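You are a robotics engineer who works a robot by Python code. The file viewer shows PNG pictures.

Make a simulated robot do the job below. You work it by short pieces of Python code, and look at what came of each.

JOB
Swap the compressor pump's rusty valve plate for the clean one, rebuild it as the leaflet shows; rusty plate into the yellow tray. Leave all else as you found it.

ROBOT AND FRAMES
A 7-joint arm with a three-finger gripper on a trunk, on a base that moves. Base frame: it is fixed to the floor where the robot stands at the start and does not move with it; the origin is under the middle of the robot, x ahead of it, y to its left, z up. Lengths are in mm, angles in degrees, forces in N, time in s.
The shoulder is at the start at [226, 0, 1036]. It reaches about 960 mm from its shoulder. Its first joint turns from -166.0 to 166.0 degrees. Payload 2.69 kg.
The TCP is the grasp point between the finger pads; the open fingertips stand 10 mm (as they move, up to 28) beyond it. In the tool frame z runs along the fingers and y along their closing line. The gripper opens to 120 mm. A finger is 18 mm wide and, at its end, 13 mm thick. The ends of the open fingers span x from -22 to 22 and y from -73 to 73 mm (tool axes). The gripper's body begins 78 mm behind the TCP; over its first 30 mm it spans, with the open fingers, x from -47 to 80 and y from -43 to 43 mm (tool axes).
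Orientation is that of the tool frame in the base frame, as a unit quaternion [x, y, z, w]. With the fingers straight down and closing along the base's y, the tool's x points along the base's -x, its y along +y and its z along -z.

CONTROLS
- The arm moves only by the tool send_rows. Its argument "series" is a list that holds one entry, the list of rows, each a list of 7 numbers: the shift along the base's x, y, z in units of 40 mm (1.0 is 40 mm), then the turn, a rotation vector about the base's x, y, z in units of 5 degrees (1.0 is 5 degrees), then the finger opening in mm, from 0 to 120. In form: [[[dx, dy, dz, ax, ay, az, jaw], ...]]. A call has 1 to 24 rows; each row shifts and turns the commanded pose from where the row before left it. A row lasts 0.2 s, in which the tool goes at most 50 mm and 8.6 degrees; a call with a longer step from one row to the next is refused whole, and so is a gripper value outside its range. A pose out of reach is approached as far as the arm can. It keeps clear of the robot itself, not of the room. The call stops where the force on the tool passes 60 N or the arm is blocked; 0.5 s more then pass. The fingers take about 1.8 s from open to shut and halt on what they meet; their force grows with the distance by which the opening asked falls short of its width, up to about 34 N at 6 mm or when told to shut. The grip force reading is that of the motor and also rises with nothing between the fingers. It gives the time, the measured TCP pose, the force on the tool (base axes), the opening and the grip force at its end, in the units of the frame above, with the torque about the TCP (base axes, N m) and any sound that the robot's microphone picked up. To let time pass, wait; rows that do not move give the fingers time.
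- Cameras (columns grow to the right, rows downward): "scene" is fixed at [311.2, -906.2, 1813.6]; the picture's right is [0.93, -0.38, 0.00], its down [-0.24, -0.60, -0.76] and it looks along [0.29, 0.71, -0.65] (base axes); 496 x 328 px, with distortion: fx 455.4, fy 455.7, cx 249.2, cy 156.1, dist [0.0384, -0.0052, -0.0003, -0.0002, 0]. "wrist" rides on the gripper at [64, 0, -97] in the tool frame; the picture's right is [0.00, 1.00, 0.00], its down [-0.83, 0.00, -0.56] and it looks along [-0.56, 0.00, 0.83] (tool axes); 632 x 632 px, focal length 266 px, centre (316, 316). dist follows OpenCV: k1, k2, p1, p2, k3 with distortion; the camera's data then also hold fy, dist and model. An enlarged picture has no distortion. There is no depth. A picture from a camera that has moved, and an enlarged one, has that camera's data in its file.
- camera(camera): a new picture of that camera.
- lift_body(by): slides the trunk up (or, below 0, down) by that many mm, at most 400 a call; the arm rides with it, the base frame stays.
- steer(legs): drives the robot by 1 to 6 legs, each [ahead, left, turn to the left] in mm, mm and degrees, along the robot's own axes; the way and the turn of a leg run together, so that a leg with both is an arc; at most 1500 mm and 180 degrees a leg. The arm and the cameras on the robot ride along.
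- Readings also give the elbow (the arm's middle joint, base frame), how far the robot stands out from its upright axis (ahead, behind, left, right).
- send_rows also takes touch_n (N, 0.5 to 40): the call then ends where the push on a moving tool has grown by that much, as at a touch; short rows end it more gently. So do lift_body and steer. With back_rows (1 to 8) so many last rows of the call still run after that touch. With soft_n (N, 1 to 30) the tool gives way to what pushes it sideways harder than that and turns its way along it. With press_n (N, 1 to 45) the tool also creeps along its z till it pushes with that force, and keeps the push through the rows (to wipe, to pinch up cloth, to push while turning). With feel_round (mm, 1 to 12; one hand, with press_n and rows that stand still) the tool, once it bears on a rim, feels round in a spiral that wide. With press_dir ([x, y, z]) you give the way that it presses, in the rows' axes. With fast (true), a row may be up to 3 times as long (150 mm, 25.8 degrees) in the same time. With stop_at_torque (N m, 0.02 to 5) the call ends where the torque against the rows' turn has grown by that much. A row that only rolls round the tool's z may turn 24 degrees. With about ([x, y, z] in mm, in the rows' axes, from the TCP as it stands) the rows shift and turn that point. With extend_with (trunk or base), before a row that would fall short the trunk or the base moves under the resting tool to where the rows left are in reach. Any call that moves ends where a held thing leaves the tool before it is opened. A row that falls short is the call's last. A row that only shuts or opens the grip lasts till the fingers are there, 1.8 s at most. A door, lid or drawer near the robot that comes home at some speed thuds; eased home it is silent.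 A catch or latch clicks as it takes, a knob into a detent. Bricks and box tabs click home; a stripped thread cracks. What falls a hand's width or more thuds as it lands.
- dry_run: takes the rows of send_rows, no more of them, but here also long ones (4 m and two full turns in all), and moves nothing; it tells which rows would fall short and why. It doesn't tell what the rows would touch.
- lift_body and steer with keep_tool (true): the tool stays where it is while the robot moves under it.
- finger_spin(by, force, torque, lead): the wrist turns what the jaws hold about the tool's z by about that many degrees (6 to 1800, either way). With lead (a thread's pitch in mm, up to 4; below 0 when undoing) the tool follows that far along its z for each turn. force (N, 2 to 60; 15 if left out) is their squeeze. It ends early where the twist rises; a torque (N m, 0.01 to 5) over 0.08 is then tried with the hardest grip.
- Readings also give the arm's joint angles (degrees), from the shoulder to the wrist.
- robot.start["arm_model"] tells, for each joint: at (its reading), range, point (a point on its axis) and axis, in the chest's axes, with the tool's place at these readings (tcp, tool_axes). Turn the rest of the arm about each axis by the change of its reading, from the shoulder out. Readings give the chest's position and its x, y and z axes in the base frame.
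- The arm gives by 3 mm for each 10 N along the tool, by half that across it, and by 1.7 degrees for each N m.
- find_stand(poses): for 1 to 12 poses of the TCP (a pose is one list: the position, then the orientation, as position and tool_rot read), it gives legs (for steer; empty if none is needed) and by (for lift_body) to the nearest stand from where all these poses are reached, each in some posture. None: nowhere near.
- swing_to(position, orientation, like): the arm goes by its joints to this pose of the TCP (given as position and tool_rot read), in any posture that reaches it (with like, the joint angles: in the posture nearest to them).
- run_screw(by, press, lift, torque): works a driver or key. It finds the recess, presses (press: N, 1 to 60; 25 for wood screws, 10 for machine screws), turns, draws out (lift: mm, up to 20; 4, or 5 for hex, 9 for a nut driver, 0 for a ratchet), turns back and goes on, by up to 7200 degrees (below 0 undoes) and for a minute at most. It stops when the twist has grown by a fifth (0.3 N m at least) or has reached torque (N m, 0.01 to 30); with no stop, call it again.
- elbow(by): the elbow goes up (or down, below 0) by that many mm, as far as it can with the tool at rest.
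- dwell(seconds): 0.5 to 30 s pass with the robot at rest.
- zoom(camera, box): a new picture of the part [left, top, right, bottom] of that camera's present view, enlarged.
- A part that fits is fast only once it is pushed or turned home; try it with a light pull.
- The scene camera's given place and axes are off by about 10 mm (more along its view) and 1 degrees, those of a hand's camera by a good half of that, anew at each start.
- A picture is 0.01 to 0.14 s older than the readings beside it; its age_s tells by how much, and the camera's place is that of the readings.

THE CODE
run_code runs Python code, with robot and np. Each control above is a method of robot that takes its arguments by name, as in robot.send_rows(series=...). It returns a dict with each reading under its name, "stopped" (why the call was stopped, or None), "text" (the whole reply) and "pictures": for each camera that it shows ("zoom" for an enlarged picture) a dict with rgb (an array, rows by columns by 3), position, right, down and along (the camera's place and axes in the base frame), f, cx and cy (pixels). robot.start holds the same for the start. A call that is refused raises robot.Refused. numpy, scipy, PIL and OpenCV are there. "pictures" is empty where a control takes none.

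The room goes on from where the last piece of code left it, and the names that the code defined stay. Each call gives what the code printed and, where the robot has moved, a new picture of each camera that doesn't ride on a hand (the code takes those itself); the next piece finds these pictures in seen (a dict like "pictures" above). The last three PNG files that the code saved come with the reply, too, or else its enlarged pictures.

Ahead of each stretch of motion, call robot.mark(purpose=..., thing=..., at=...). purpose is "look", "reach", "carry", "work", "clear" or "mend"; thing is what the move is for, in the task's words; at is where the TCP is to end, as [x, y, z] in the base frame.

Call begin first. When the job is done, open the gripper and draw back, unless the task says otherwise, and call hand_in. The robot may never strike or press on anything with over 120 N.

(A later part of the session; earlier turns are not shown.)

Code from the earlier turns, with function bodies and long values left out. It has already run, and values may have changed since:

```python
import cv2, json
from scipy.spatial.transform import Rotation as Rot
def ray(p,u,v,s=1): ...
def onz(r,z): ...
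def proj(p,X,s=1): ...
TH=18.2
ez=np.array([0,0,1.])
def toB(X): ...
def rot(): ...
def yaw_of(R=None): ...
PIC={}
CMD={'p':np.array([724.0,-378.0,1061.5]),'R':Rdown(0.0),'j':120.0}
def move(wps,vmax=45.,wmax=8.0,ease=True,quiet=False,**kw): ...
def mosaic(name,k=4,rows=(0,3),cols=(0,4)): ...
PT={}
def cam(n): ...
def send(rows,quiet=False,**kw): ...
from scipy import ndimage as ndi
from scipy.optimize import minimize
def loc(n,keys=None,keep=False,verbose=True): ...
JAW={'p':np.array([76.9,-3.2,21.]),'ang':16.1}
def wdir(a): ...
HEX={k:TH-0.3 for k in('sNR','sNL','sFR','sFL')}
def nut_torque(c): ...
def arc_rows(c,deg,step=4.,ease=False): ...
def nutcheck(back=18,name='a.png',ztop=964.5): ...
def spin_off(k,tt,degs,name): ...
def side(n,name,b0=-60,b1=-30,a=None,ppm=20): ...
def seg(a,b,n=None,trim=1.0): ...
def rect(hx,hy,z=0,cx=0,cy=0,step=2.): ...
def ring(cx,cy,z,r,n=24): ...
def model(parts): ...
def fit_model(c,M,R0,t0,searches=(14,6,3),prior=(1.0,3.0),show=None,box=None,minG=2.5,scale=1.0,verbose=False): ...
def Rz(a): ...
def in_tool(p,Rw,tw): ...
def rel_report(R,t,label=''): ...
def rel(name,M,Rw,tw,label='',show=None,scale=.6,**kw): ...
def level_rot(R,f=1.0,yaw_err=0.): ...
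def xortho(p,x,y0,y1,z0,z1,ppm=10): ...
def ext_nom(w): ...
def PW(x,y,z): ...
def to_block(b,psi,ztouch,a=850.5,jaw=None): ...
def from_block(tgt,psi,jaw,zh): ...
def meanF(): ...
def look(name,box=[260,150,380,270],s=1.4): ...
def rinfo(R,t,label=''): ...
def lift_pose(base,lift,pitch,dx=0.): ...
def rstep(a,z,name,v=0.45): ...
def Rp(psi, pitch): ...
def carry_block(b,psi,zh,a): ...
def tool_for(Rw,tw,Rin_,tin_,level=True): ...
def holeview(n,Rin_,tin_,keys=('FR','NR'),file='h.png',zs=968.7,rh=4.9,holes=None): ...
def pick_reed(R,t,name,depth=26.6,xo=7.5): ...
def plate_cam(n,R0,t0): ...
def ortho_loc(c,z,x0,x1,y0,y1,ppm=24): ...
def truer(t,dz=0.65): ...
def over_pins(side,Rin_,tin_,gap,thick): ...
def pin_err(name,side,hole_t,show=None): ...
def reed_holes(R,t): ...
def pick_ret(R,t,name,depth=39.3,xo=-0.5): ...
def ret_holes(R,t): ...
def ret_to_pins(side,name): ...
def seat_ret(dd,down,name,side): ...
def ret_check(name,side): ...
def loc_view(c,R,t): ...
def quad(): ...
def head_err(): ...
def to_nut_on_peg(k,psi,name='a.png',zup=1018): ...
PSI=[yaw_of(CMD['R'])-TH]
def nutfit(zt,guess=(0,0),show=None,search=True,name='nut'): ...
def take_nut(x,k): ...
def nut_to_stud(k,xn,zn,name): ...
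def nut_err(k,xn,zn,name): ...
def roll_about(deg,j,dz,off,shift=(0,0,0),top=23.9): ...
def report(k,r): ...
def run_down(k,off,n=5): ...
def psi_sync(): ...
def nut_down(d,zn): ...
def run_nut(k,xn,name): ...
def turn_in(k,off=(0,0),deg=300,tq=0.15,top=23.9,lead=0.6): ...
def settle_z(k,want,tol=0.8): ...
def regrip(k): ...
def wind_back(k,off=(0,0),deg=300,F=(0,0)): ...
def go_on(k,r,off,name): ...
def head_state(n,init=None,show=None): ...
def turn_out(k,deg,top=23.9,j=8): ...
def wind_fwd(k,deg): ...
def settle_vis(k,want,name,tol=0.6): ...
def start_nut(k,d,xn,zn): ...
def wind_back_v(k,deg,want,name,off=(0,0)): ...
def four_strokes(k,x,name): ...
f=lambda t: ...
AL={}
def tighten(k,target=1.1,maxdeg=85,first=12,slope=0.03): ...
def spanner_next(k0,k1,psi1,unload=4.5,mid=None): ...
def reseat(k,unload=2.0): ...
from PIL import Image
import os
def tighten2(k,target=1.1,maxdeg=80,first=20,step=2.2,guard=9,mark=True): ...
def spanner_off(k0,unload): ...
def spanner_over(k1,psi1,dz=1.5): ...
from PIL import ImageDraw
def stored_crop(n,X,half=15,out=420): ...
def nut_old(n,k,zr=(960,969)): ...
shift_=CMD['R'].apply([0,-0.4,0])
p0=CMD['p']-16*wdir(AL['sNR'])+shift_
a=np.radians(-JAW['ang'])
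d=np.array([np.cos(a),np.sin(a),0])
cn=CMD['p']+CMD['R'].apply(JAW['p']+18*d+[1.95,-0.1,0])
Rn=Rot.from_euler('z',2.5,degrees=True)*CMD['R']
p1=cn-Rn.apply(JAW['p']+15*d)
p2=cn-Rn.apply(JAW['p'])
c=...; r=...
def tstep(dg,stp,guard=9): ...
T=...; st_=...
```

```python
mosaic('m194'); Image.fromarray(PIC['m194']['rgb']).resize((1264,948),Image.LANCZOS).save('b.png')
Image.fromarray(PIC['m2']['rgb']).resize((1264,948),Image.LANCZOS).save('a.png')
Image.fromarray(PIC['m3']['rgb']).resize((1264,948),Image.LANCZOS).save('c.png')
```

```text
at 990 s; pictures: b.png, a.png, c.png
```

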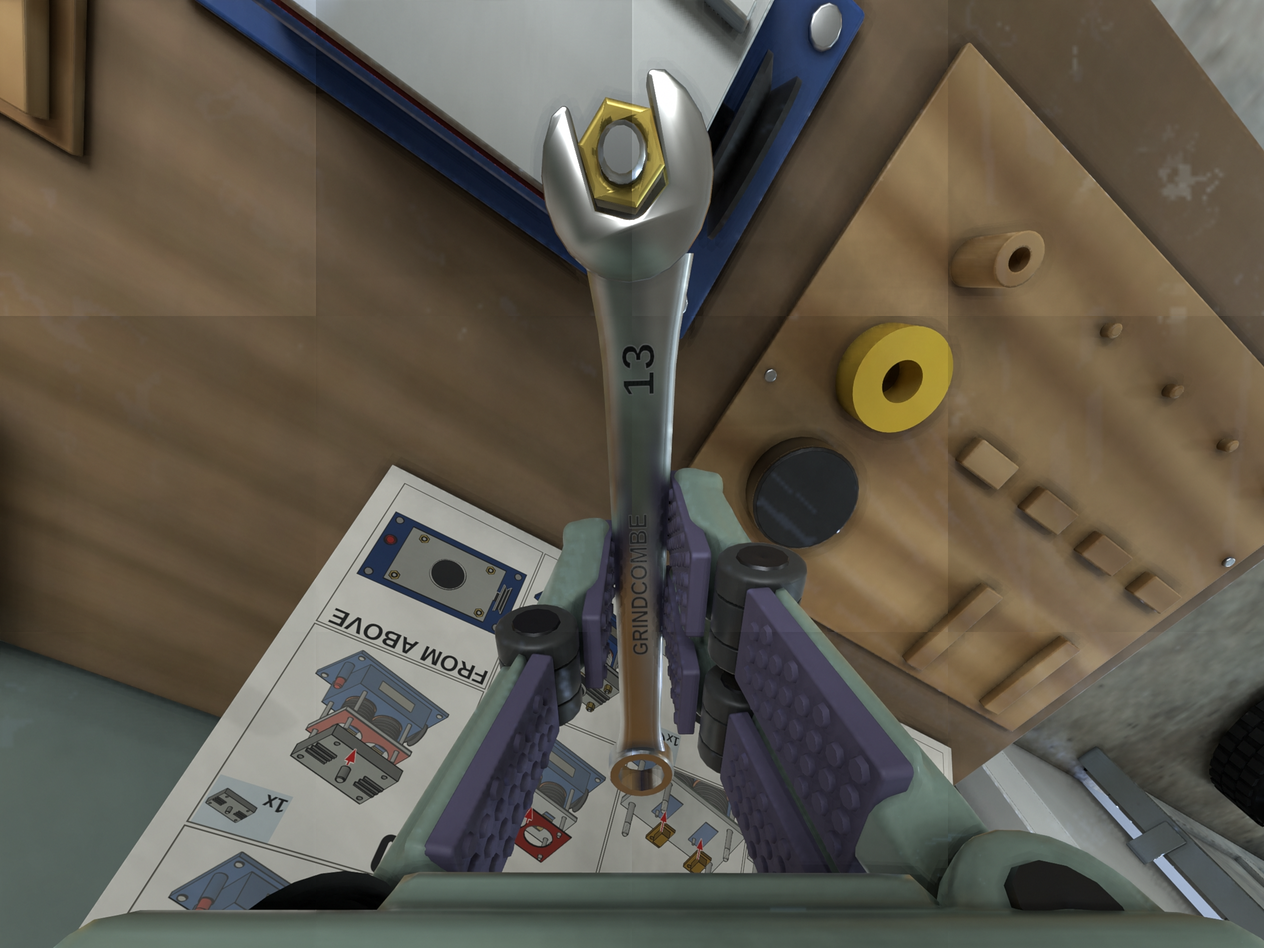

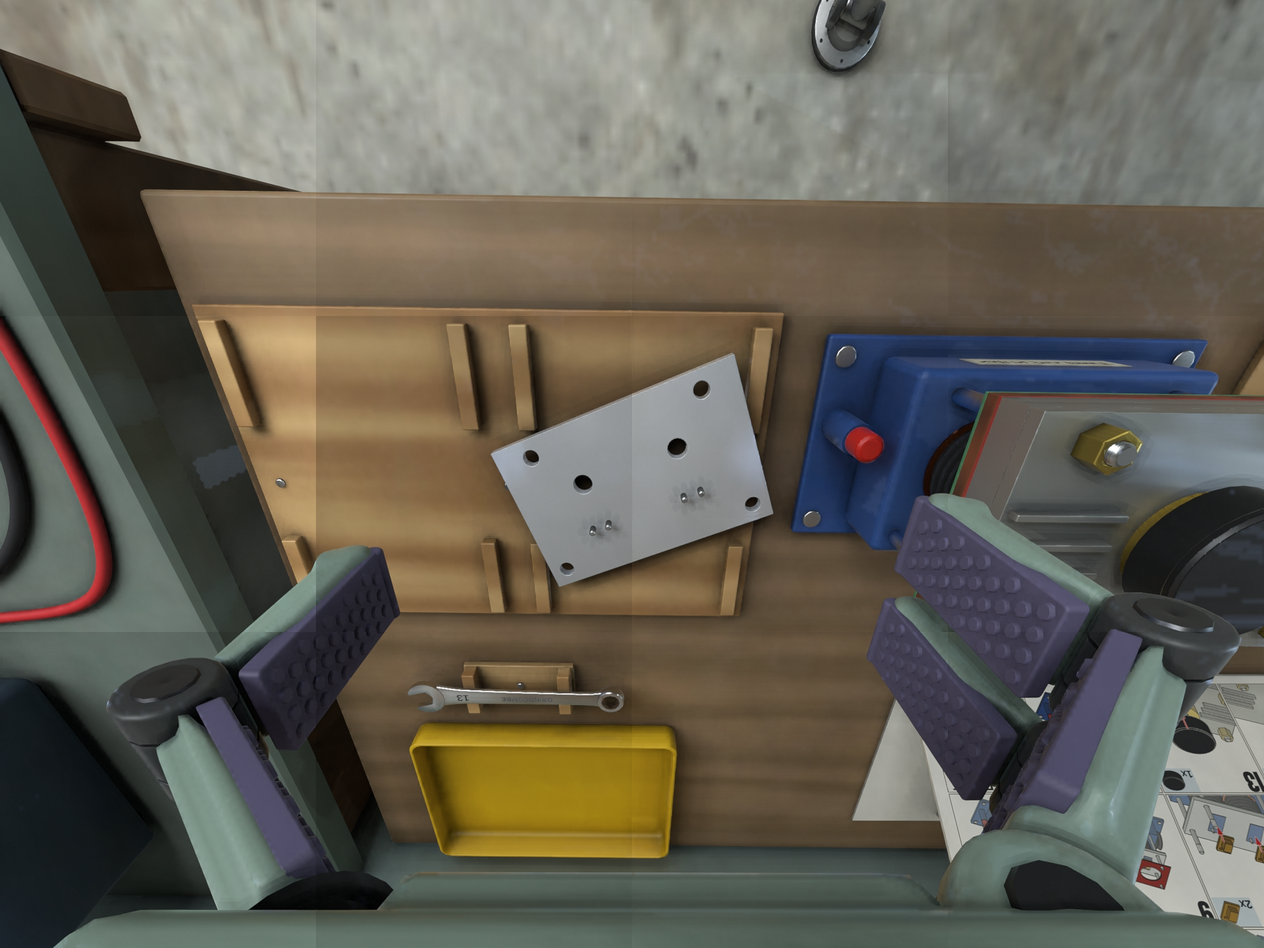

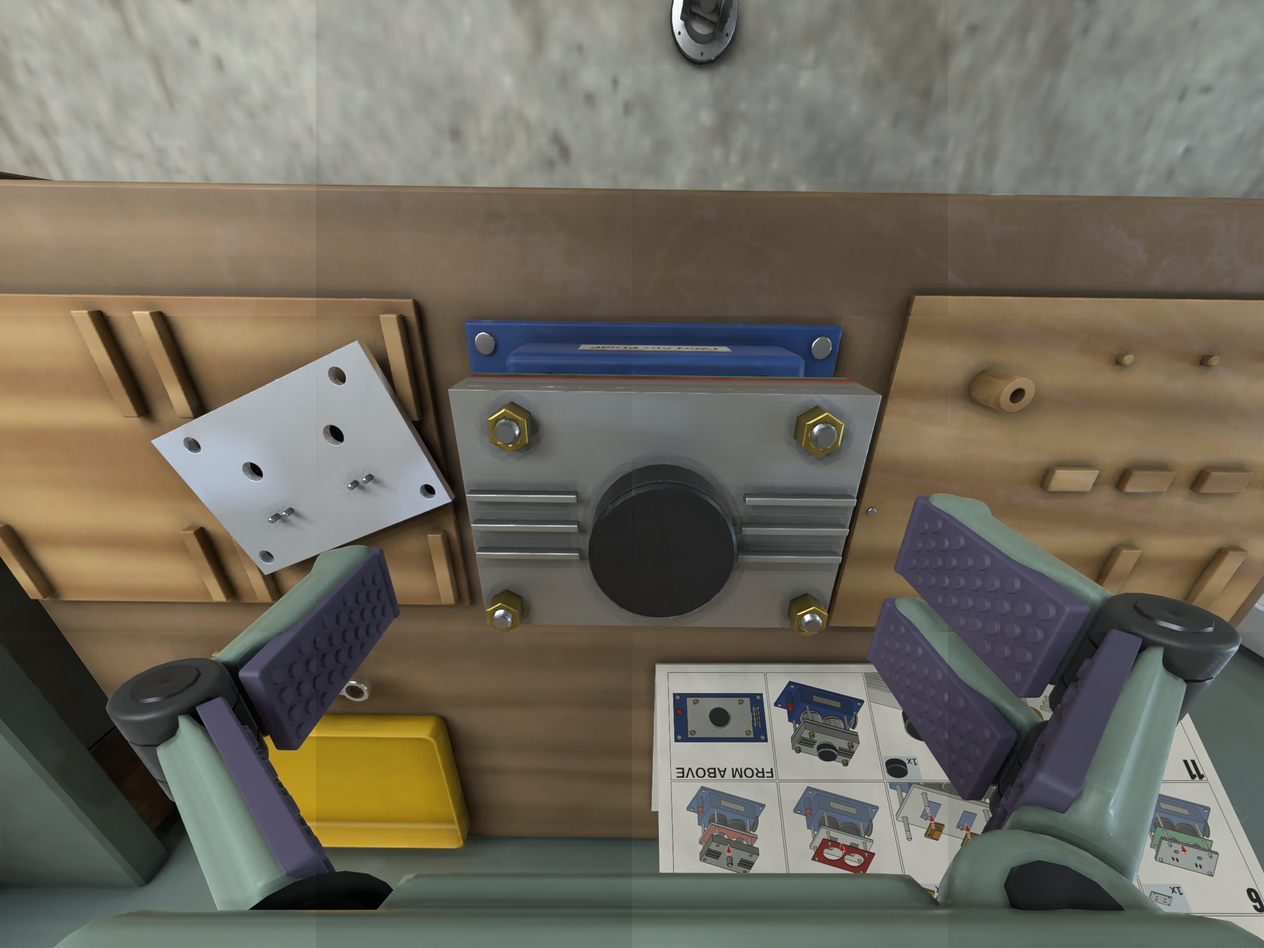

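```python
c3=cam('m3'); 
# leaflet plane from its lower edge on the bench and a guess of its lean
pl=onz(ray(c3,2*1150,2*720),850.); print(toB(pl))
cand=[]
for n_ in PIC:
    if not n_.startswith('m'): continue
    try: c_=cam(n_)
    except Exception: continue
    if c_['rgb'].shape[1]<2000: continue
    D=pl-c_['position']
    if D@c_['along']<50: continue
    u_,v_=proj(c_,pl)
    if 250<u_<2280 and 250<v_<1500 and not (600<u_<1900 and v_>900): cand.append((np.linalg.norm(D),n_))
cand.sort(); print(cand[:20])
W_=Image.new('RGB',(1500,1000))
for i_,(d_,n_) in enumerate(cand[:24:4]):
    W_.paste(Image.fromarray(stored_crop(n_,pl,75,500)['rgb']),((i_%3)*500,(i_//3)*500))
W_.save('a.png')
```

```text
[1026.2  318.   850. ]
[(np.float64(477.2402855517722), 'm5')]
at 990 s; pictures: a.png
```

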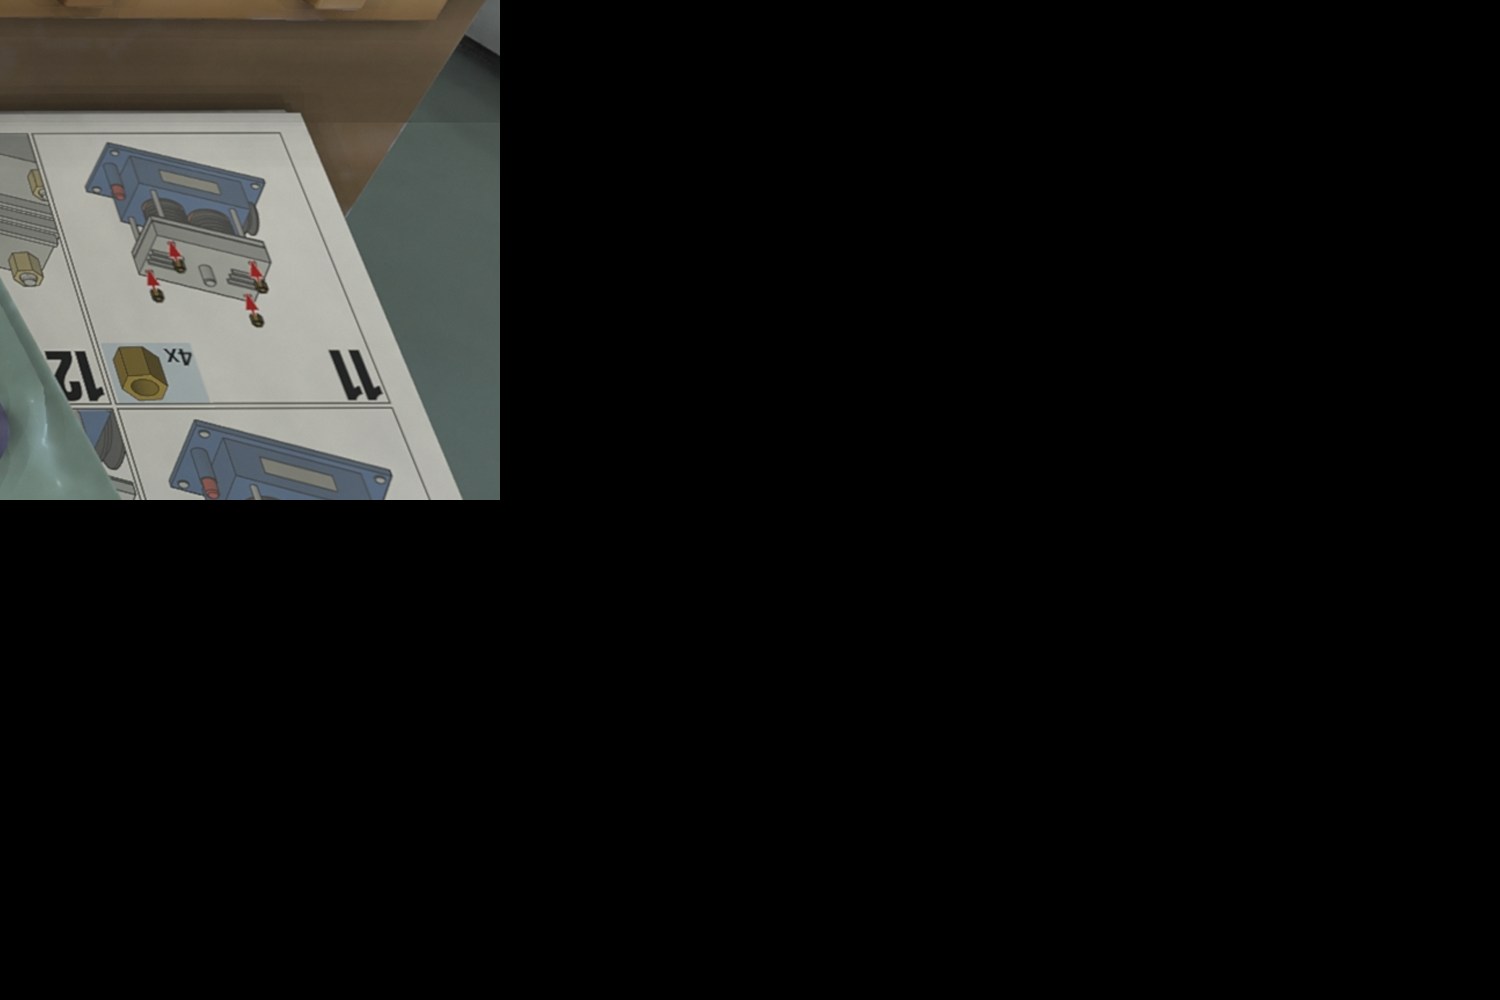

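```python
import glob
fs=sorted(glob.glob('pics/*_zoom.json'),key=lambda f:int(os.path.basename(f).split('_')[0]))
L=[]
for f_ in fs[-420:]:
    j_=json.load(open(f_))
    if abs(j_.get('f',0)-989)<3: L.append((f_,j_))
print(L[-1][1].keys())
for f_,j_ in L: print(f_,np.round(toB(j_['position']),1),j_.get('time_s'))
```

```text
dict_keys(['position', 'right', 'down', 'along', 'f', 'cx', 'cy', 'age_s'])
pics/3231_zoom.json [ 893.7 -125.9 1077.3] None
pics/3241_zoom.json [ 867.2 -151.7 1077.1] None
pics/3250_zoom.json [ 752.9  -14.5 1076.6] None
pics/3259_zoom.json [ 781.5   -5.1 1076.9] None
pics/3266_zoom.json [ 768.1 -156.2 1074.8] None
pics/3274_zoom.json [ 773.2 -120.9 1075.4] None
pics/3279_zoom.json [ 754.7 -128.  1075.9] None
pics/3289_zoom.json [ 762.7 -149.  1078.9] None
pics/3293_zoom.json [ 776.1 -140.2 1078.2] None
pics/3322_zoom.json [ 775.  -137.8 1078.7] None
pics/3341_zoom.json [ 774.6 -137.3 1078.6] None
pics/3342_zoom.json [ 774.6 -137.3 1078.6] None
pics/3347_zoom.json [ 834.2    7.  1078.5] None
pics/3362_zoom.json [ 851.    -2.3 1078.7] None
pics/3369_zoom.json [ 865.2    6.4 1078.5] None
pics/3375_zoom.json [ 754.7  -15.  1079.2] None
pics/3378_zoom.json [ 771.6  -17.5 1080.1] None
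pics/3383_zoom.json [ 771.7  -12.4 1079.2] None
pics/3389_zoom.json [ 755.8 -116.9 1079.5] None
pics/3404_zoom.json [ 771.8 -123.1 1078.6] None
pics/3406_zoom.json [ 769.9 -123.7 1079.3] None
pics/3409_zoom.json [ 769.6 -124.7 1079.7] None
pics/3412_zoom.json [ 769.8 -120.2 1079.5] None
pics/3457_zoom.json [ 774.5 -139.6 1077.8] None
pics/3462_zoom.json [ 769.9 -122.4 1079.5] None
pics/3465_zoom.json [ 770.  -121.2 1079.1] None
pics/3468_zoom.json [ 774.2 -140.6 1078.6] None
pics/3471_zoom.json [ 766.5 -154.2 1079.6] None
pics/3475_zoom.json [ 897.     3.8 1080.2] None
pics/3490_zoom.json [ 877.3   -3.4 1079. ] None
pics/3494_zoom.json [ 853.5    3.4 1079.3] None
pics/3498_zoom.json [ 874.5    2.3 1080.4] None
at 990 s; pictures: none, as the robot has not moved
```

```python
def loadpic(i):
    j_=json.load(open('pics/%d_zoom.json'%i)); j_['rgb']=np.array(Image.open('pics/%d_zoom.png'%i).convert('RGB'))
    for k_ in('position','right','down','along'): j_[k_]=np.array(j_[k_])
    return j_
sel=[(3231,'FR snug'),(3250,'NL snug'),(3375,'NL 1.1'),(3266,'NR snug'),(3389,'NR stop'),(3471,'NR back'),(3347,'FL snug'),(3475,'FL 1.19')]
W_=Image.new('RGB',(4*450,2*450))
for i_,(ix,lb) in enumerate(sel):
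    j_=loadpic(ix); I_=Image.fromarray(j_['rgb']).crop((150,0,375,150)).resize((450,300),Image.LANCZOS); ImageDraw.Draw(I_).text((3,280),'%d %s'%(ix,lb),fill=(0,255,255)); W_.paste(I_,((i_%4)*450,(i_//4)*300))
W_.crop((0,0,1800,600)).save('a.png')
```

```text
at 990 s; pictures: a.png
```

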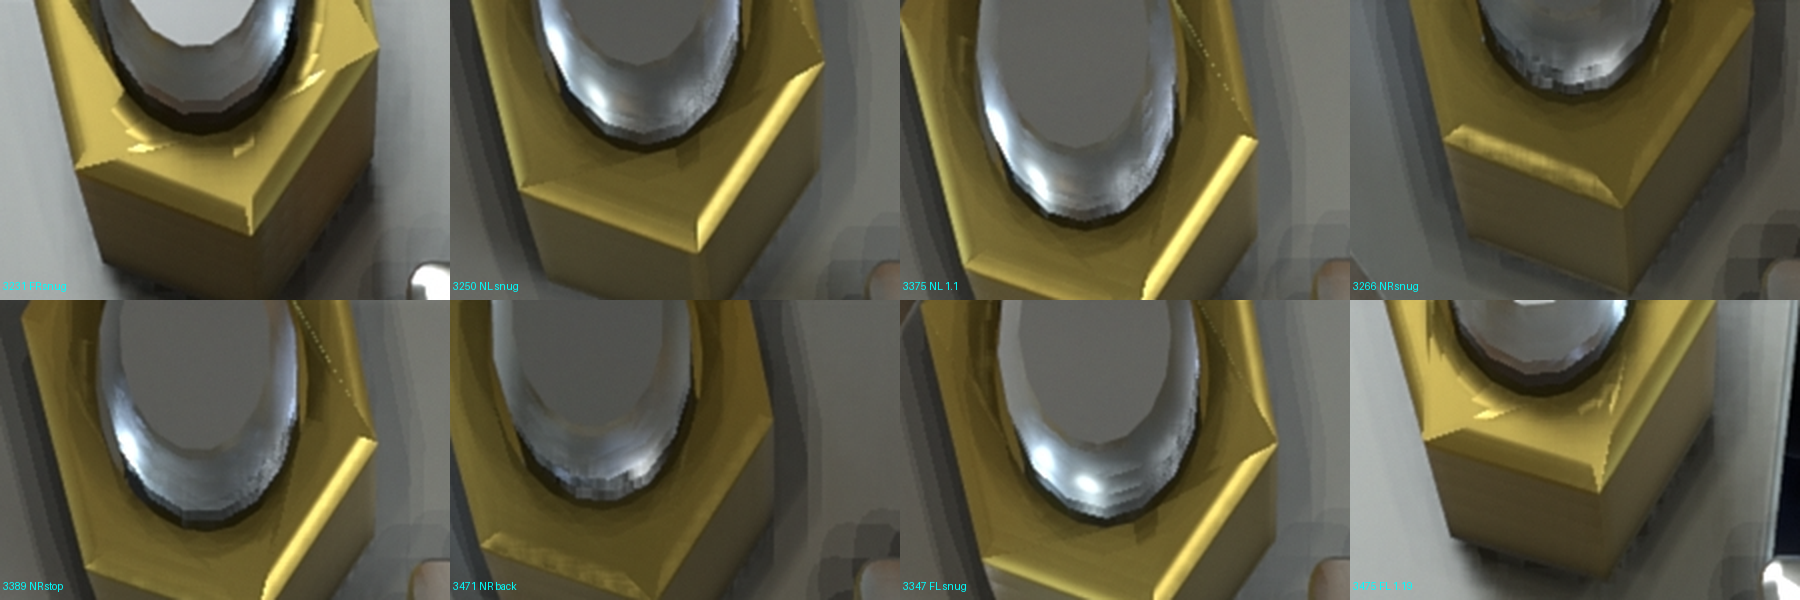

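```python
def prot(ix,k,show=None):
    c=loadpic(ix); im=c['rgb'].astype(float); X0=PT[k].copy(); X0[2]=968.67
    u=(X0-c['position'])[:2]; u/=np.linalg.norm(u); a0=np.arctan2(-u[1],-u[0])
    yel=ndi.gaussian_filter((im[...,0]+im[...,1])/2-im[...,2],0.7); lum=ndi.gaussian_filter(im.mean(-1),0.7)
    def samp(img,X):
        uv=proj(c,X)-.5; return ndi.map_coordinates(img,[uv[...,1],uv[...,0]],order=1,mode='nearest'),(uv[...,1]>1)
    def circ_(ctr,z,r,an): return np.stack([ctr[0]+r*np.cos(an),ctr[1]+r*np.sin(an),z+0*an],-1)
    an=a0+np.radians(np.arange(-80,81,4.))
    # bore: yellow rises outward at r=4.3
    def sb(x,r=4.3):
        o,v=samp(yel,circ_(x,964.6,r+.12,an)); i,v2=samp(yel,circ_(x,964.6,r-.12,an)); return -np.mean(np.tanh((o-i)/25)[v&v2]) if (v&v2).sum()>12 else 0
    G=[X0[:2]+[a,b] for a in np.arange(-4,4,.2) for b in np.arange(-4,4,.2)]; xb=G[int(np.argmin([sb(g) for g in G]))]
    rb=minimize(lambda x:sb(x[:2],x[2]),np.r_[xb,4.3],method='Nelder-Mead',options=dict(initial_simplex=np.r_[xb,4.3]+np.vstack([np.zeros(3),.1*np.eye(3)]))).x
    xb=minimize(lambda x:sb(x,RB),xb,method='Nelder-Mead',options=dict(initial_simplex=xb+np.vstack([np.zeros(2),.1*np.eye(2)]))).x
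    # profile along the near side, as a function of the height on the disc's rim
    zs=np.arange(966.5,971,0.02); an2=a0+np.radians(np.arange(-30,31,2.))
    pr=np.array([samp(lum,circ_(xb,z,2.8,an2))[0].mean() for z in zs])
    return xb,rb[2],zs-964.6,pr,np.degrees(np.arctan2(np.linalg.norm(xb-c['position'][:2]),c['position'][2]-964.6))
RB=4.3
import matplotlib; matplotlib.use('Agg')
```

```text
Traceback (most recent call last):
  File "code264", line 20, in <module>
    import matplotlib; matplotlib.use('Agg')
    ^^^^^^^^^^^^^^^^^
ModuleNotFoundError: No module named 'matplotlib'
at 990 s; pictures: none, as the robot has not moved
```

```python
RB=4.3
for ix,lb in sel[:7]:
    xb,rb,zs,pr,vw=prot(ix,'s'+lb[:2]); g=np.abs(np.gradient(ndi.gaussian_filter1d(pr,4)))
    pk=[i for i in range(1,len(g)-1) if g[i]>g[i-1] and g[i]>=g[i+1] and g[i]>0.08]
    print(ix,lb,'rb %.2f view %.1f'%(rb,vw),[(round(zs[i],2),round(g[i],2)) for i in pk])
```

```text
3231 FR snug rb 4.27 view 16.7 [(np.float64(3.88), np.float64(0.23)), (np.float64(4.8), np.float64(2.95))]
3250 NL snug rb 3.82 view 16.8 [(np.float64(2.52), np.float64(0.44))]
3375 NL 1.1 rb 3.76 view 15.9 [(np.float64(2.7), np.float64(0.26))]
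3266 NR snug rb 4.03 view 17.3 []
3389 NR stop rb 4.03 view 15.6 [(np.float64(2.52), np.float64(0.28))]
3471 NR back rb 4.23 view 16.5 []
3347 FL snug rb 3.73 view 16.1 [(np.float64(2.66), np.float64(0.41))]
at 990 s; pictures: none, as the robot has not moved
```

```python
def rortho(ix,k,ppm=40,half=10):
    c=loadpic(ix); h=fit_hex_free(c,k); X=h['c']; u=(X-c['position'])[:2]; dist=np.linalg.norm(u); u/=dist; u=np.r_[u,0]; v=np.cross(u,ez)
    s=(np.arange(2*half*ppm)+.5)/ppm-half
    P=X[None,None]-s[:,None,None]*u+s[None,:,None]*v; uv=(proj(c,P)-.5).astype(np.float32)
    return cv2.remap(c['rgb'],uv[...,0],uv[...,1],cv2.INTER_CUBIC),h,dist/(c['position'][2]-X[2])
def fit_hex_free(c,k,z=964.4):
    im=c['rgb'].astype(float); gx=[ndi.gaussian_filter(im[...,i],1.0,order=(0,1)) for i in range(3)]; gy=[ndi.gaussian_filter(im[...,i],1.0,order=(1,0)) for i in range(3)]
    X=PT[k].copy(); X[2]=z; t=np.linspace(.12,.88,13)
    def sc(x):
        V=np.array([X+np.r_[x[0],x[1],0]+7.5*wdir(TH+x[2]+60*i) for i in range(7)]); uv=proj(c,V)-.5
        Vb=V.copy(); Vb[:,2]-=11.8; ub=proj(c,Vb)-.5
        seg=[(uv[i],uv[i+1]) for i in range(6)]+[(ub[i],ub[i+1]) for i in range(6) if wdir(TH+x[2]+60*i+30)@(c['position']-V[i])>0]
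        P=np.vstack([a+t[:,None]*(b-a) for a,b in seg]); N=np.vstack([np.tile([(b-a)[1],-(b-a)[0]]/np.linalg.norm(b-a),(13,1)) for a,b in seg]); g=0
        for i in range(3): g=g+(ndi.map_coordinates(gx[i],P.T[::-1],order=1)*N[:,0]+ndi.map_coordinates(gy[i],P.T[::-1],order=1)*N[:,1])**2
        return np.sqrt(8*np.tanh(np.sqrt(g/3)/8))[P[:,1]>2].mean()
    xb=prot_c[id(c)] if False else None
    a0=ANG0
    G=[(a,b,a0+g_) for a in np.arange(-3,3.1,.35) for b in np.arange(-3,3.1,.35) for g_ in(-2,2)]; s=np.array([sc(g) for g in G])
    rs=[minimize(lambda x:-sc(x),G[i],method='Nelder-Mead',options=dict(initial_simplex=np.array(G[i])+np.vstack([np.zeros(3),np.diag([.2,.2,2])]),xatol=.005,fatol=1e-4)) for i in np.argsort(-s)[:4]]
    r=min(rs,key=lambda r:r.fun); return dict(c=X+np.r_[r.x[:2],0],ang=r.x[2],s=-r.fun)
ANG={3231:24.5,3250:54,3375:52.5,3266:1.3,3389:42.5,3471:53,3347:29.4}
W_=Image.new('RGB',(4*480,2*520)); PRF={}
for i_,(ix,lb) in enumerate(sel[:7]):
    ANG0=ANG[ix]; im_,h_,tn=rortho(ix,'s'+lb[:2]); print(ix,lb,round(h_['ang'],1),round(h_['s'],2),'tan %.3f'%tn)
    I_=Image.fromarray(im_[280:800,160:640]); d_=ImageDraw.Draw(I_); d_.text((3,3),lb,fill=(0,255,255))
    for mm_ in range(0,8): d_.line([(232,120+40*mm_),(248,120+40*mm_)],fill=(255,0,255))
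    W_.paste(I_,((i_%4)*480,(i_//4)*520)); PRF[ix]=(im_[400:,380:420].astype(float).mean(1),tn)
W_.save('a.png')
```

```text
3231 FR snug 25.3 2.03 tan 0.309
3250 NL snug 57.3 2.42 tan 0.327
3375 NL 1.1 53.3 2.45 tan 0.309
3266 NR snug 4.2 1.65 tan 0.348
3389 NR stop 44.4 2.27 tan 0.300
3471 NR back 52.8 1.86 tan 0.295
3347 FL snug 32.2 1.82 tan 0.300
at 990 s; pictures: a.png
```

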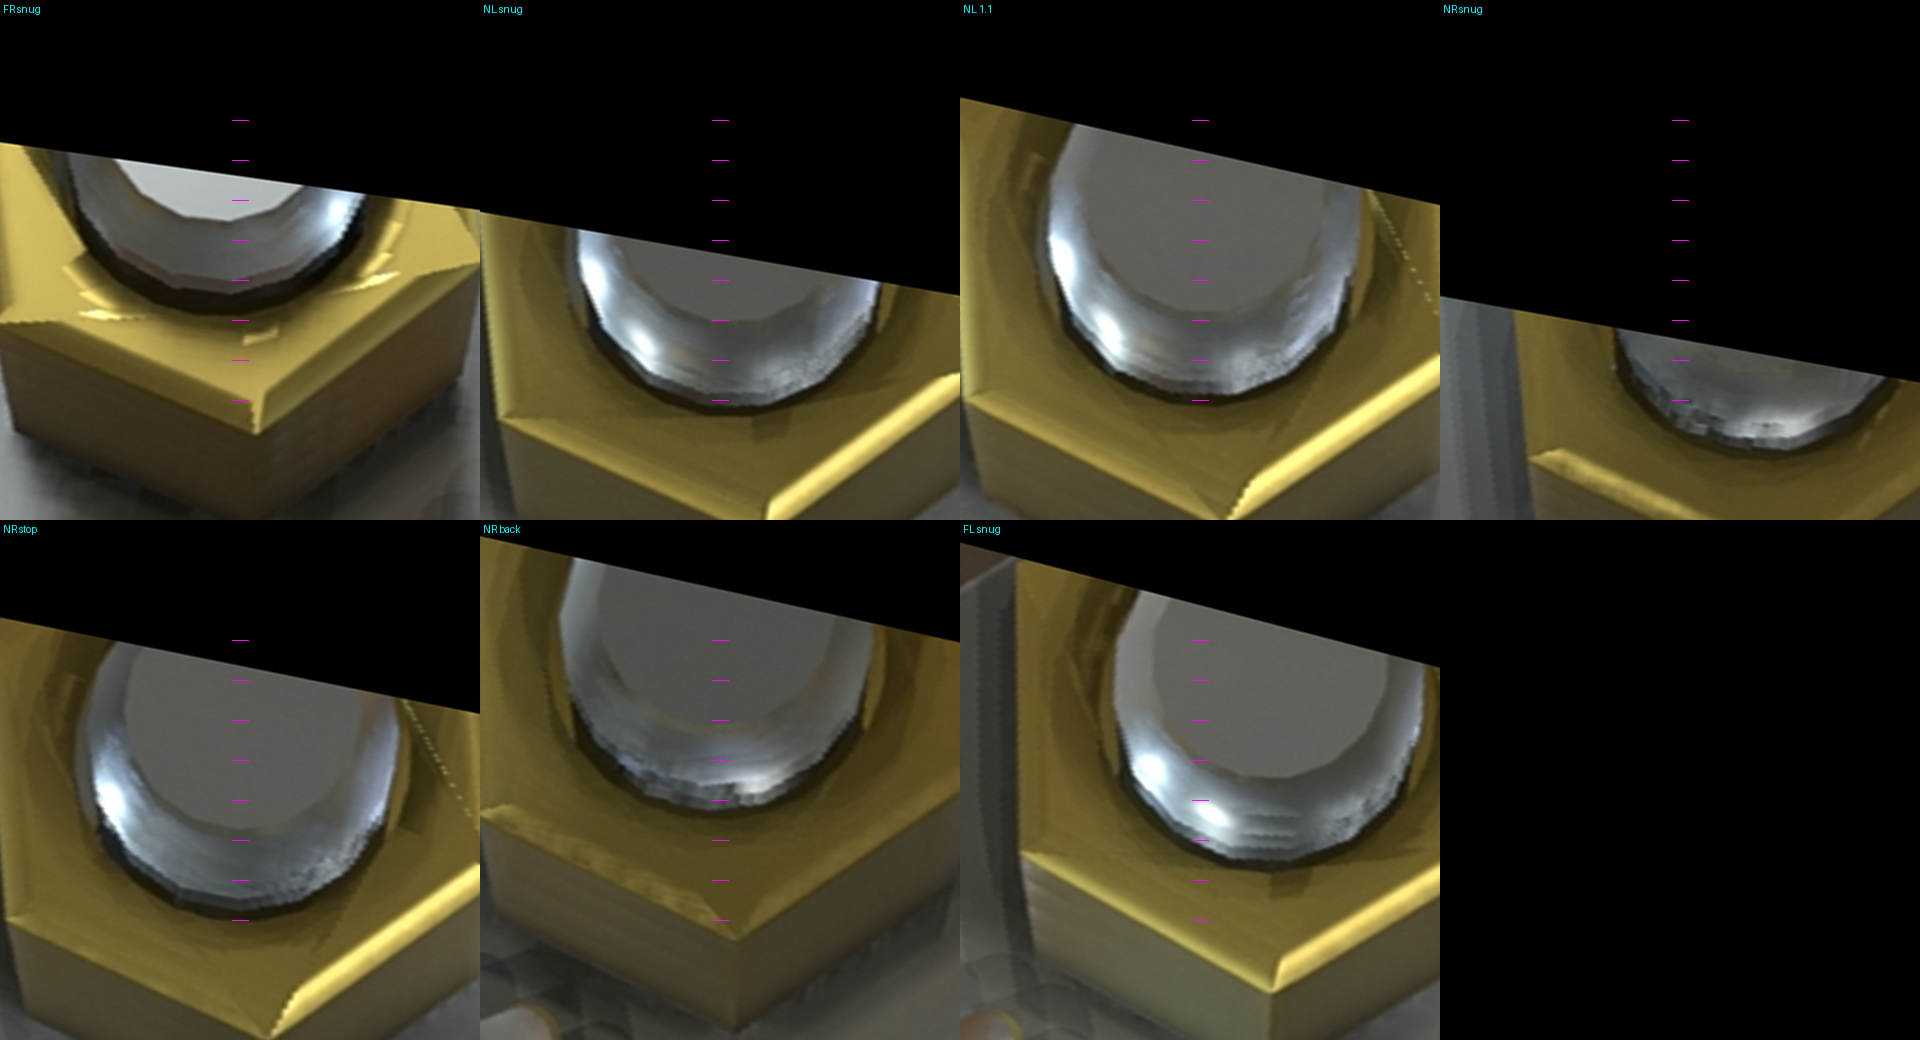

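```python
c=c if isinstance(c,np.ndarray) and c.shape==(3,) else CMD['p']+CMD['R'].apply([79.0,-3.6,21]); print(toB(c))
robot.mark(purpose='work',thing='nut (tighten with the spanner)',at=(c+Rot.from_euler('z',-24,degrees=True).apply(CMD['p']-c)).tolist())
T,st_=tstep(24,2.7)
zz=nutcheck(0,'b.png'); AL['sFL']=TH+PSI[0]+180+JAW['ang']
if T>1.0 and not st_:
    ok=spanner_off('sFL',4.5); print(HEX)
    if ok: zz=spanner_over('sNR',53.0-JAW['ang']+120-0.9)
```

```text
[861.5  -8.3 960.3]
psi 6.0 (meas 6.3) T nut 1.08 [-1.2  6.   1.8] [0.07, 0.22, 0.59] w 13.5 None []
left on nut: 0.03
t 994.2 B [957.7  16.3 981.2] yaw 27.54 tilt -0.33 0.14 F(B) [ 0.   0.1 -0.7] T [0.0, 0.0, 0.02] w 13.5 gf 33.8 stop None
    ['stops so far: 1, the hardest at 62 N']
{'sNR': 51.3, 'sNL': np.float64(42.82494846997412), 'sFR': 4.199999999999974, 'sFL': np.float64(25.54476824709056)}
24 every row is in reach [695.  -94.9 981.3]
t 999.5 B [696.2 -93.9 980.7] yaw 172.89 tilt 0.49 -0.32 F(B) [0.5 0.4 0. ] T [0.0, -0.01, 0.02] w 13.5 gf 34.0 stop None
    ['stops so far: 1, the hardest at 62 N']
    meas-cmd(B) [ 1.2  0.9 -0.6] cmdB [695.  -94.9 981.3] q [42.1, 104.2, -51.3, 145.3, 129.7, -98.5, -61.9] elb [ 684.8 -447.7 1141.7]
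at 999 s; pictures: scene, b.png, a.png
```

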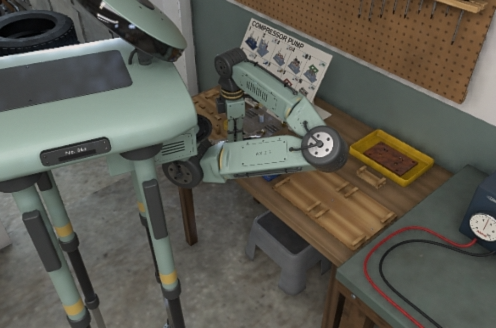

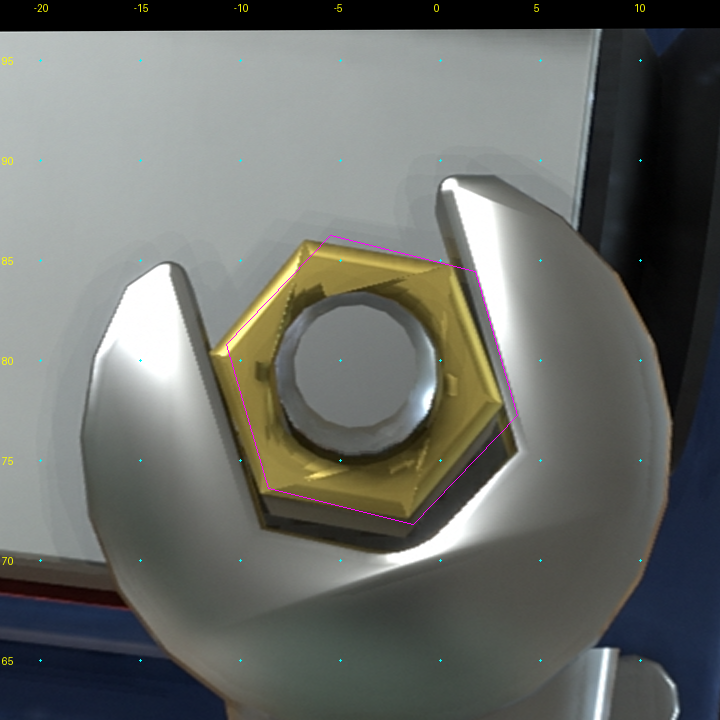

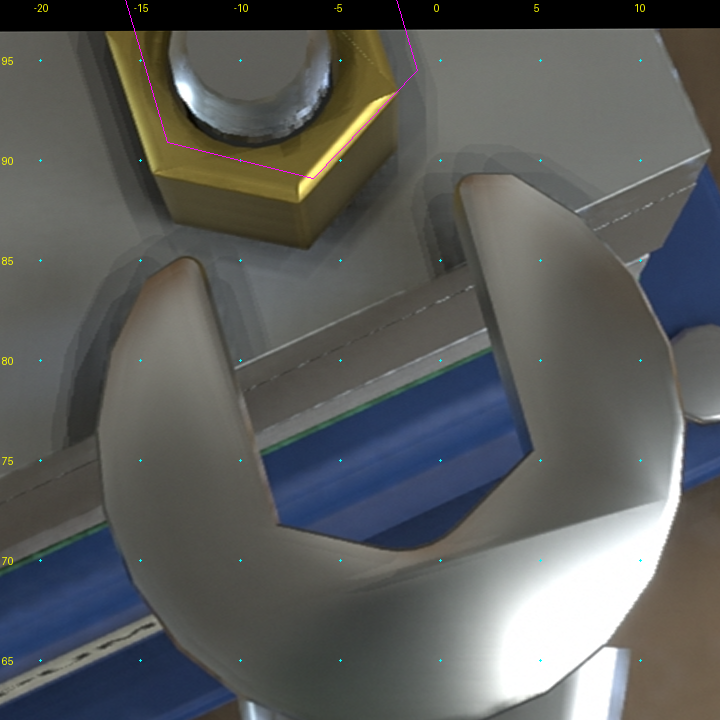

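```python
JAW['p']=np.array([79.2,-3.4,21.])
def slide_on2(off,dyaw,back=18):
    a=np.radians(-JAW['ang']); d=np.array([np.cos(a),np.sin(a),0])
    cn=CMD['p']+CMD['R'].apply(JAW['p']+back*d+[off[0],off[1],0]); Rn=Rot.from_euler('z',dyaw,degrees=True)*CMD['R']
    p1=cn-Rn.apply(JAW['p']+14*d); p2=cn-Rn.apply(JAW['p'])
    r=move([(p1,Rn),(p2,Rn)],vmax=4.5,ease=False,touch_n=8); psi_sync(); return r
r=slide_on2((-1.3,-1.0),1.8)
zz=nutcheck(0,'b.png')
if not r['stopped'] and np.linalg.norm(r['wrist_force'])<5:
    c=CMD['p']+CMD['R'].apply(JAW['p']); dg=223-PSI[0]
    print(robot.dry_run(series=[arc_rows(c,dg,6)])['text'])
    robot.mark(purpose='mend',thing='nut (undo to seat it afresh)',at=(c+Rot.from_euler('z',dg,degrees=True).apply(CMD['p']-c)).tolist())
    r=send(arc_rows(c,dg,6)); psi_sync(); print('psi %.1f (meas %.1f) T nut %.2f'%(PSI[0],(yaw_of(rot())-TH)%360,nut_torque(c)))
    zz=nutcheck(0)
```

```text
t 1000.7 B [701.6 -97.6 981.2] yaw 175.07 tilt -0.15 -0.07 F(B) [-1.5  0.7  0. ] T [-0.04, 0.02, 0.05] w 13.5 gf 33.6 stop stopped in row 4: the force on the tool changed by as much as was asked; the commanded pose now lies on the row's line, as far along as the tool got
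    ['stops so far: 1, the hardest at 62 N']
    meas-cmd(B) [-0.  -0.4 -0.1] cmdB [701.7 -97.2 981.3] q [41.8, 102.9, -52.0, 144.4, 129.0, -99.7, -64.5] elb [ 687.2 -448.4 1134.9]
at 1001 s; pictures: scene, b.png
```

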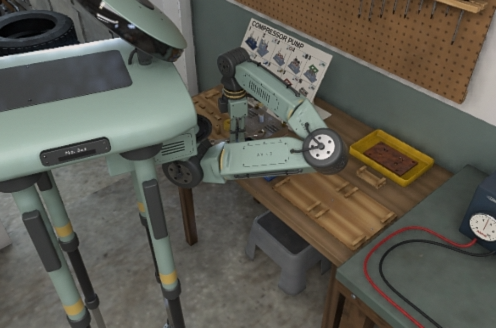

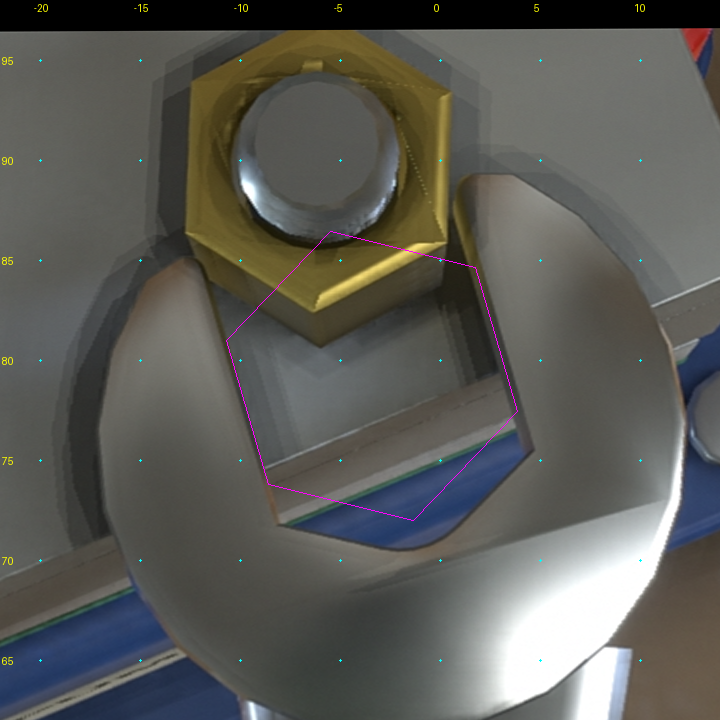

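```python
a=np.radians(-JAW['ang']); d=np.array([np.cos(a),np.sin(a),0])
cn=CMD['p']+CMD['R'].apply([89.9,-6.05,21]); Rn=Rot.from_euler('z',-18,degrees=True)*CMD['R']
p0=CMD['p']-CMD['R'].apply(4.5*d); p1=cn-Rn.apply(JAW['p']+15*d)
robot.mark(purpose='mend',thing='nut (line the spanner up again)',at=(cn-Rn.apply(JAW['p'])).tolist())
r=move([(p0,None,None,5),(p1,Rn)],ease=False); psi_sync(); zz=nutcheck(15)
```

```text
t 1001.8 B [712.  -70.8 979.7] yaw 157.15 tilt 0.07 -0.57 F(B) [-0.3 -0.5 -1.3] T [-0.02, 0.03, -0.01] w 13.5 gf 34.1 stop None
    ['stops so far: 1, the hardest at 62 N']
    meas-cmd(B) [ 1.2  0.2 -1.6] cmdB [710.8 -71.  981.3] q [39.9, 110.4, -56.1, 142.1, 128.9, -93.2, -47.7] elb [ 690.  -425.5 1179.9]
at 1002 s; pictures: scene, a.png
```

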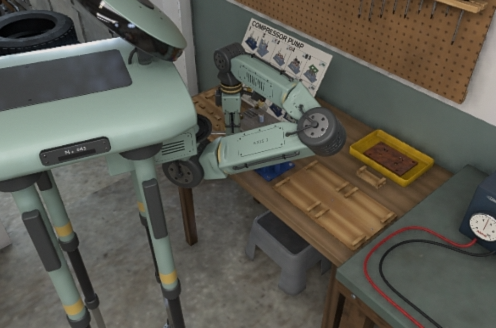

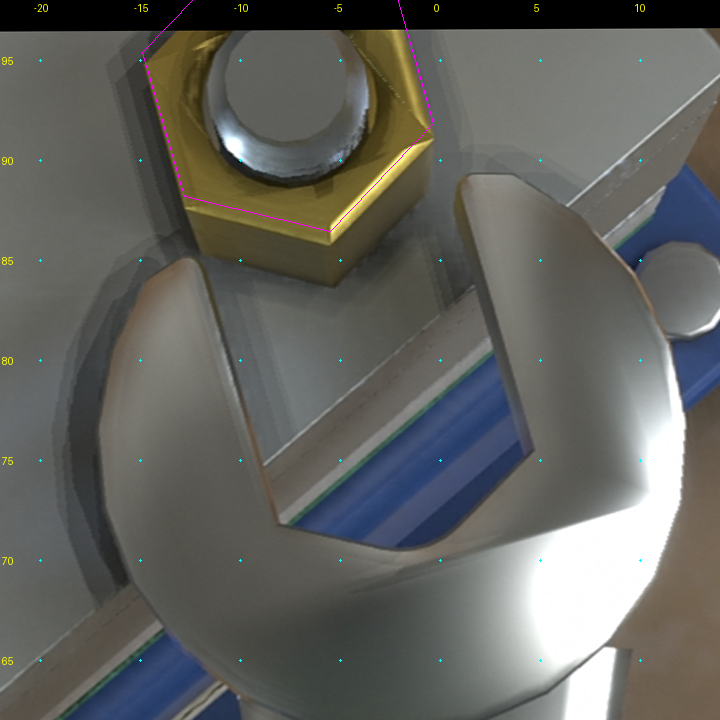

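```python
robot.mark(purpose='reach',thing='nut (spanner on)',at=(CMD['p']+CMD['R'].apply(14.3*d)).tolist())
p2=CMD['p']+CMD['R'].apply(15*d+np.array([-0.7,-0.1,0]))+0.5*ez
r=move([(p2,None)],vmax=4.0,ease=False,touch_n=8); psi_sync()
zz=nutcheck(0,'b.png')
if not r['stopped'] and np.linalg.norm(r['wrist_force'])<5:
    c=CMD['p']+CMD['R'].apply(JAW['p']); dg=223-PSI[0]
    print(robot.dry_run(series=[arc_rows(c,dg,6)])['text'])
    robot.mark(purpose='mend',thing='nut (undo to seat it afresh)',at=(c+Rot.from_euler('z',dg,degrees=True).apply(CMD['p']-c)).tolist())
    r=send(arc_rows(c,dg,6)); psi_sync(); print('psi %.1f (meas %.1f) T nut %.2f'%(PSI[0],(yaw_of(rot())-TH)%360,nut_torque(c)))
    zz=nutcheck(0)
```

```text
t 1003.0 B [724.6 -76.2 982.6] yaw 157.04 tilt -0.03 -0.51 F(B) [-0.9 -1.2 -1.4] T [-0.02, 0.01, -0.1] w 13.5 gf 34.2 stop None
    ['stops so far: 1, the hardest at 62 N']
    meas-cmd(B) [0.6 0.3 0.8] cmdB [724.1 -76.6 981.8] q [40.4, 109.4, -57.1, 140.6, 127.4, -94.5, -49.8] elb [ 689.3 -431.7 1172.8]
every row is in reach
t 1006.3 B [ 730.7 -182.3  980.3] yaw -119.74 tilt 0.45 0.09 F(B) [-2.8  1.8  0.4] T [0.08, -0.01, 0.18] w 13.5 gf 34.6 stop None
    ['stops so far: 1, the hardest at 62 N']
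    meas-cmd(B) [-0.3 -0.6 -1.5] cmdB [ 731.1 -181.7  981.8] q [59.6, 99.3, -53.1, 142.0, 125.3, -103.5, -150.5] elb [ 594.  -497.4 1109.9]
psi 223.0 (meas 222.1) T nut -0.08
at 1006 s; pictures: scene, b.png, a.png
```

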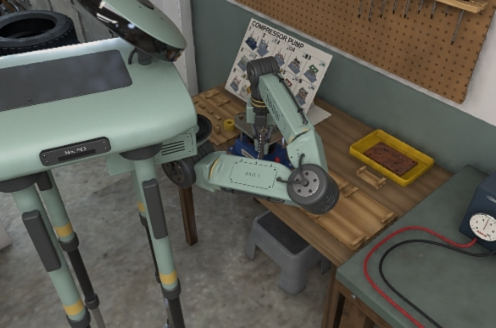

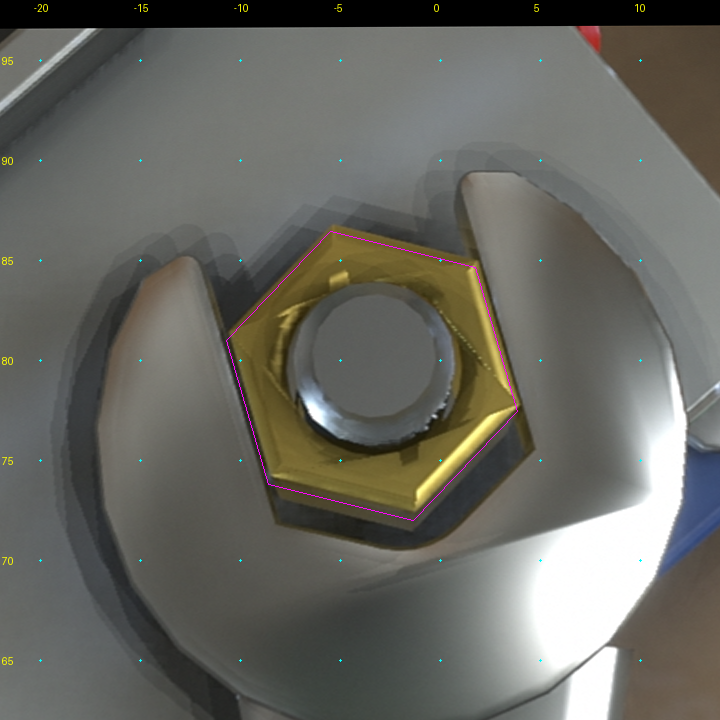

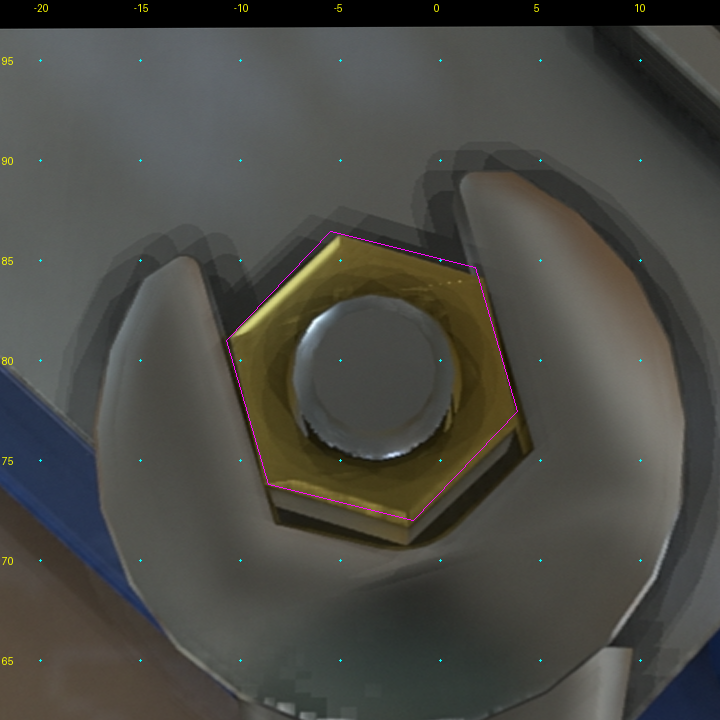

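```python
robot.mark(purpose='work',thing='nut (tighten with the spanner)',at=(c+Rot.from_euler('z',-76,degrees=True).apply(CMD['p']-c)).tolist())
T,st_=tstep(48,6,None)
if T<0.4 and not st_: T,st_=tstep(29,3.7)
zz=nutcheck(0)
```

```text
psi 175.0 (meas 173.6) T nut 0.00 [ 0.1  2.1 -0.8] [0.05, 0.02, 0.17] w 13.5 None []
psi 146.0 (meas 144.8) T nut 0.01 [ 0.4  1.9 -1.1] [0.05, 0.05, 0.15] w 13.5 None []
at 1010 s; pictures: scene, a.png
```

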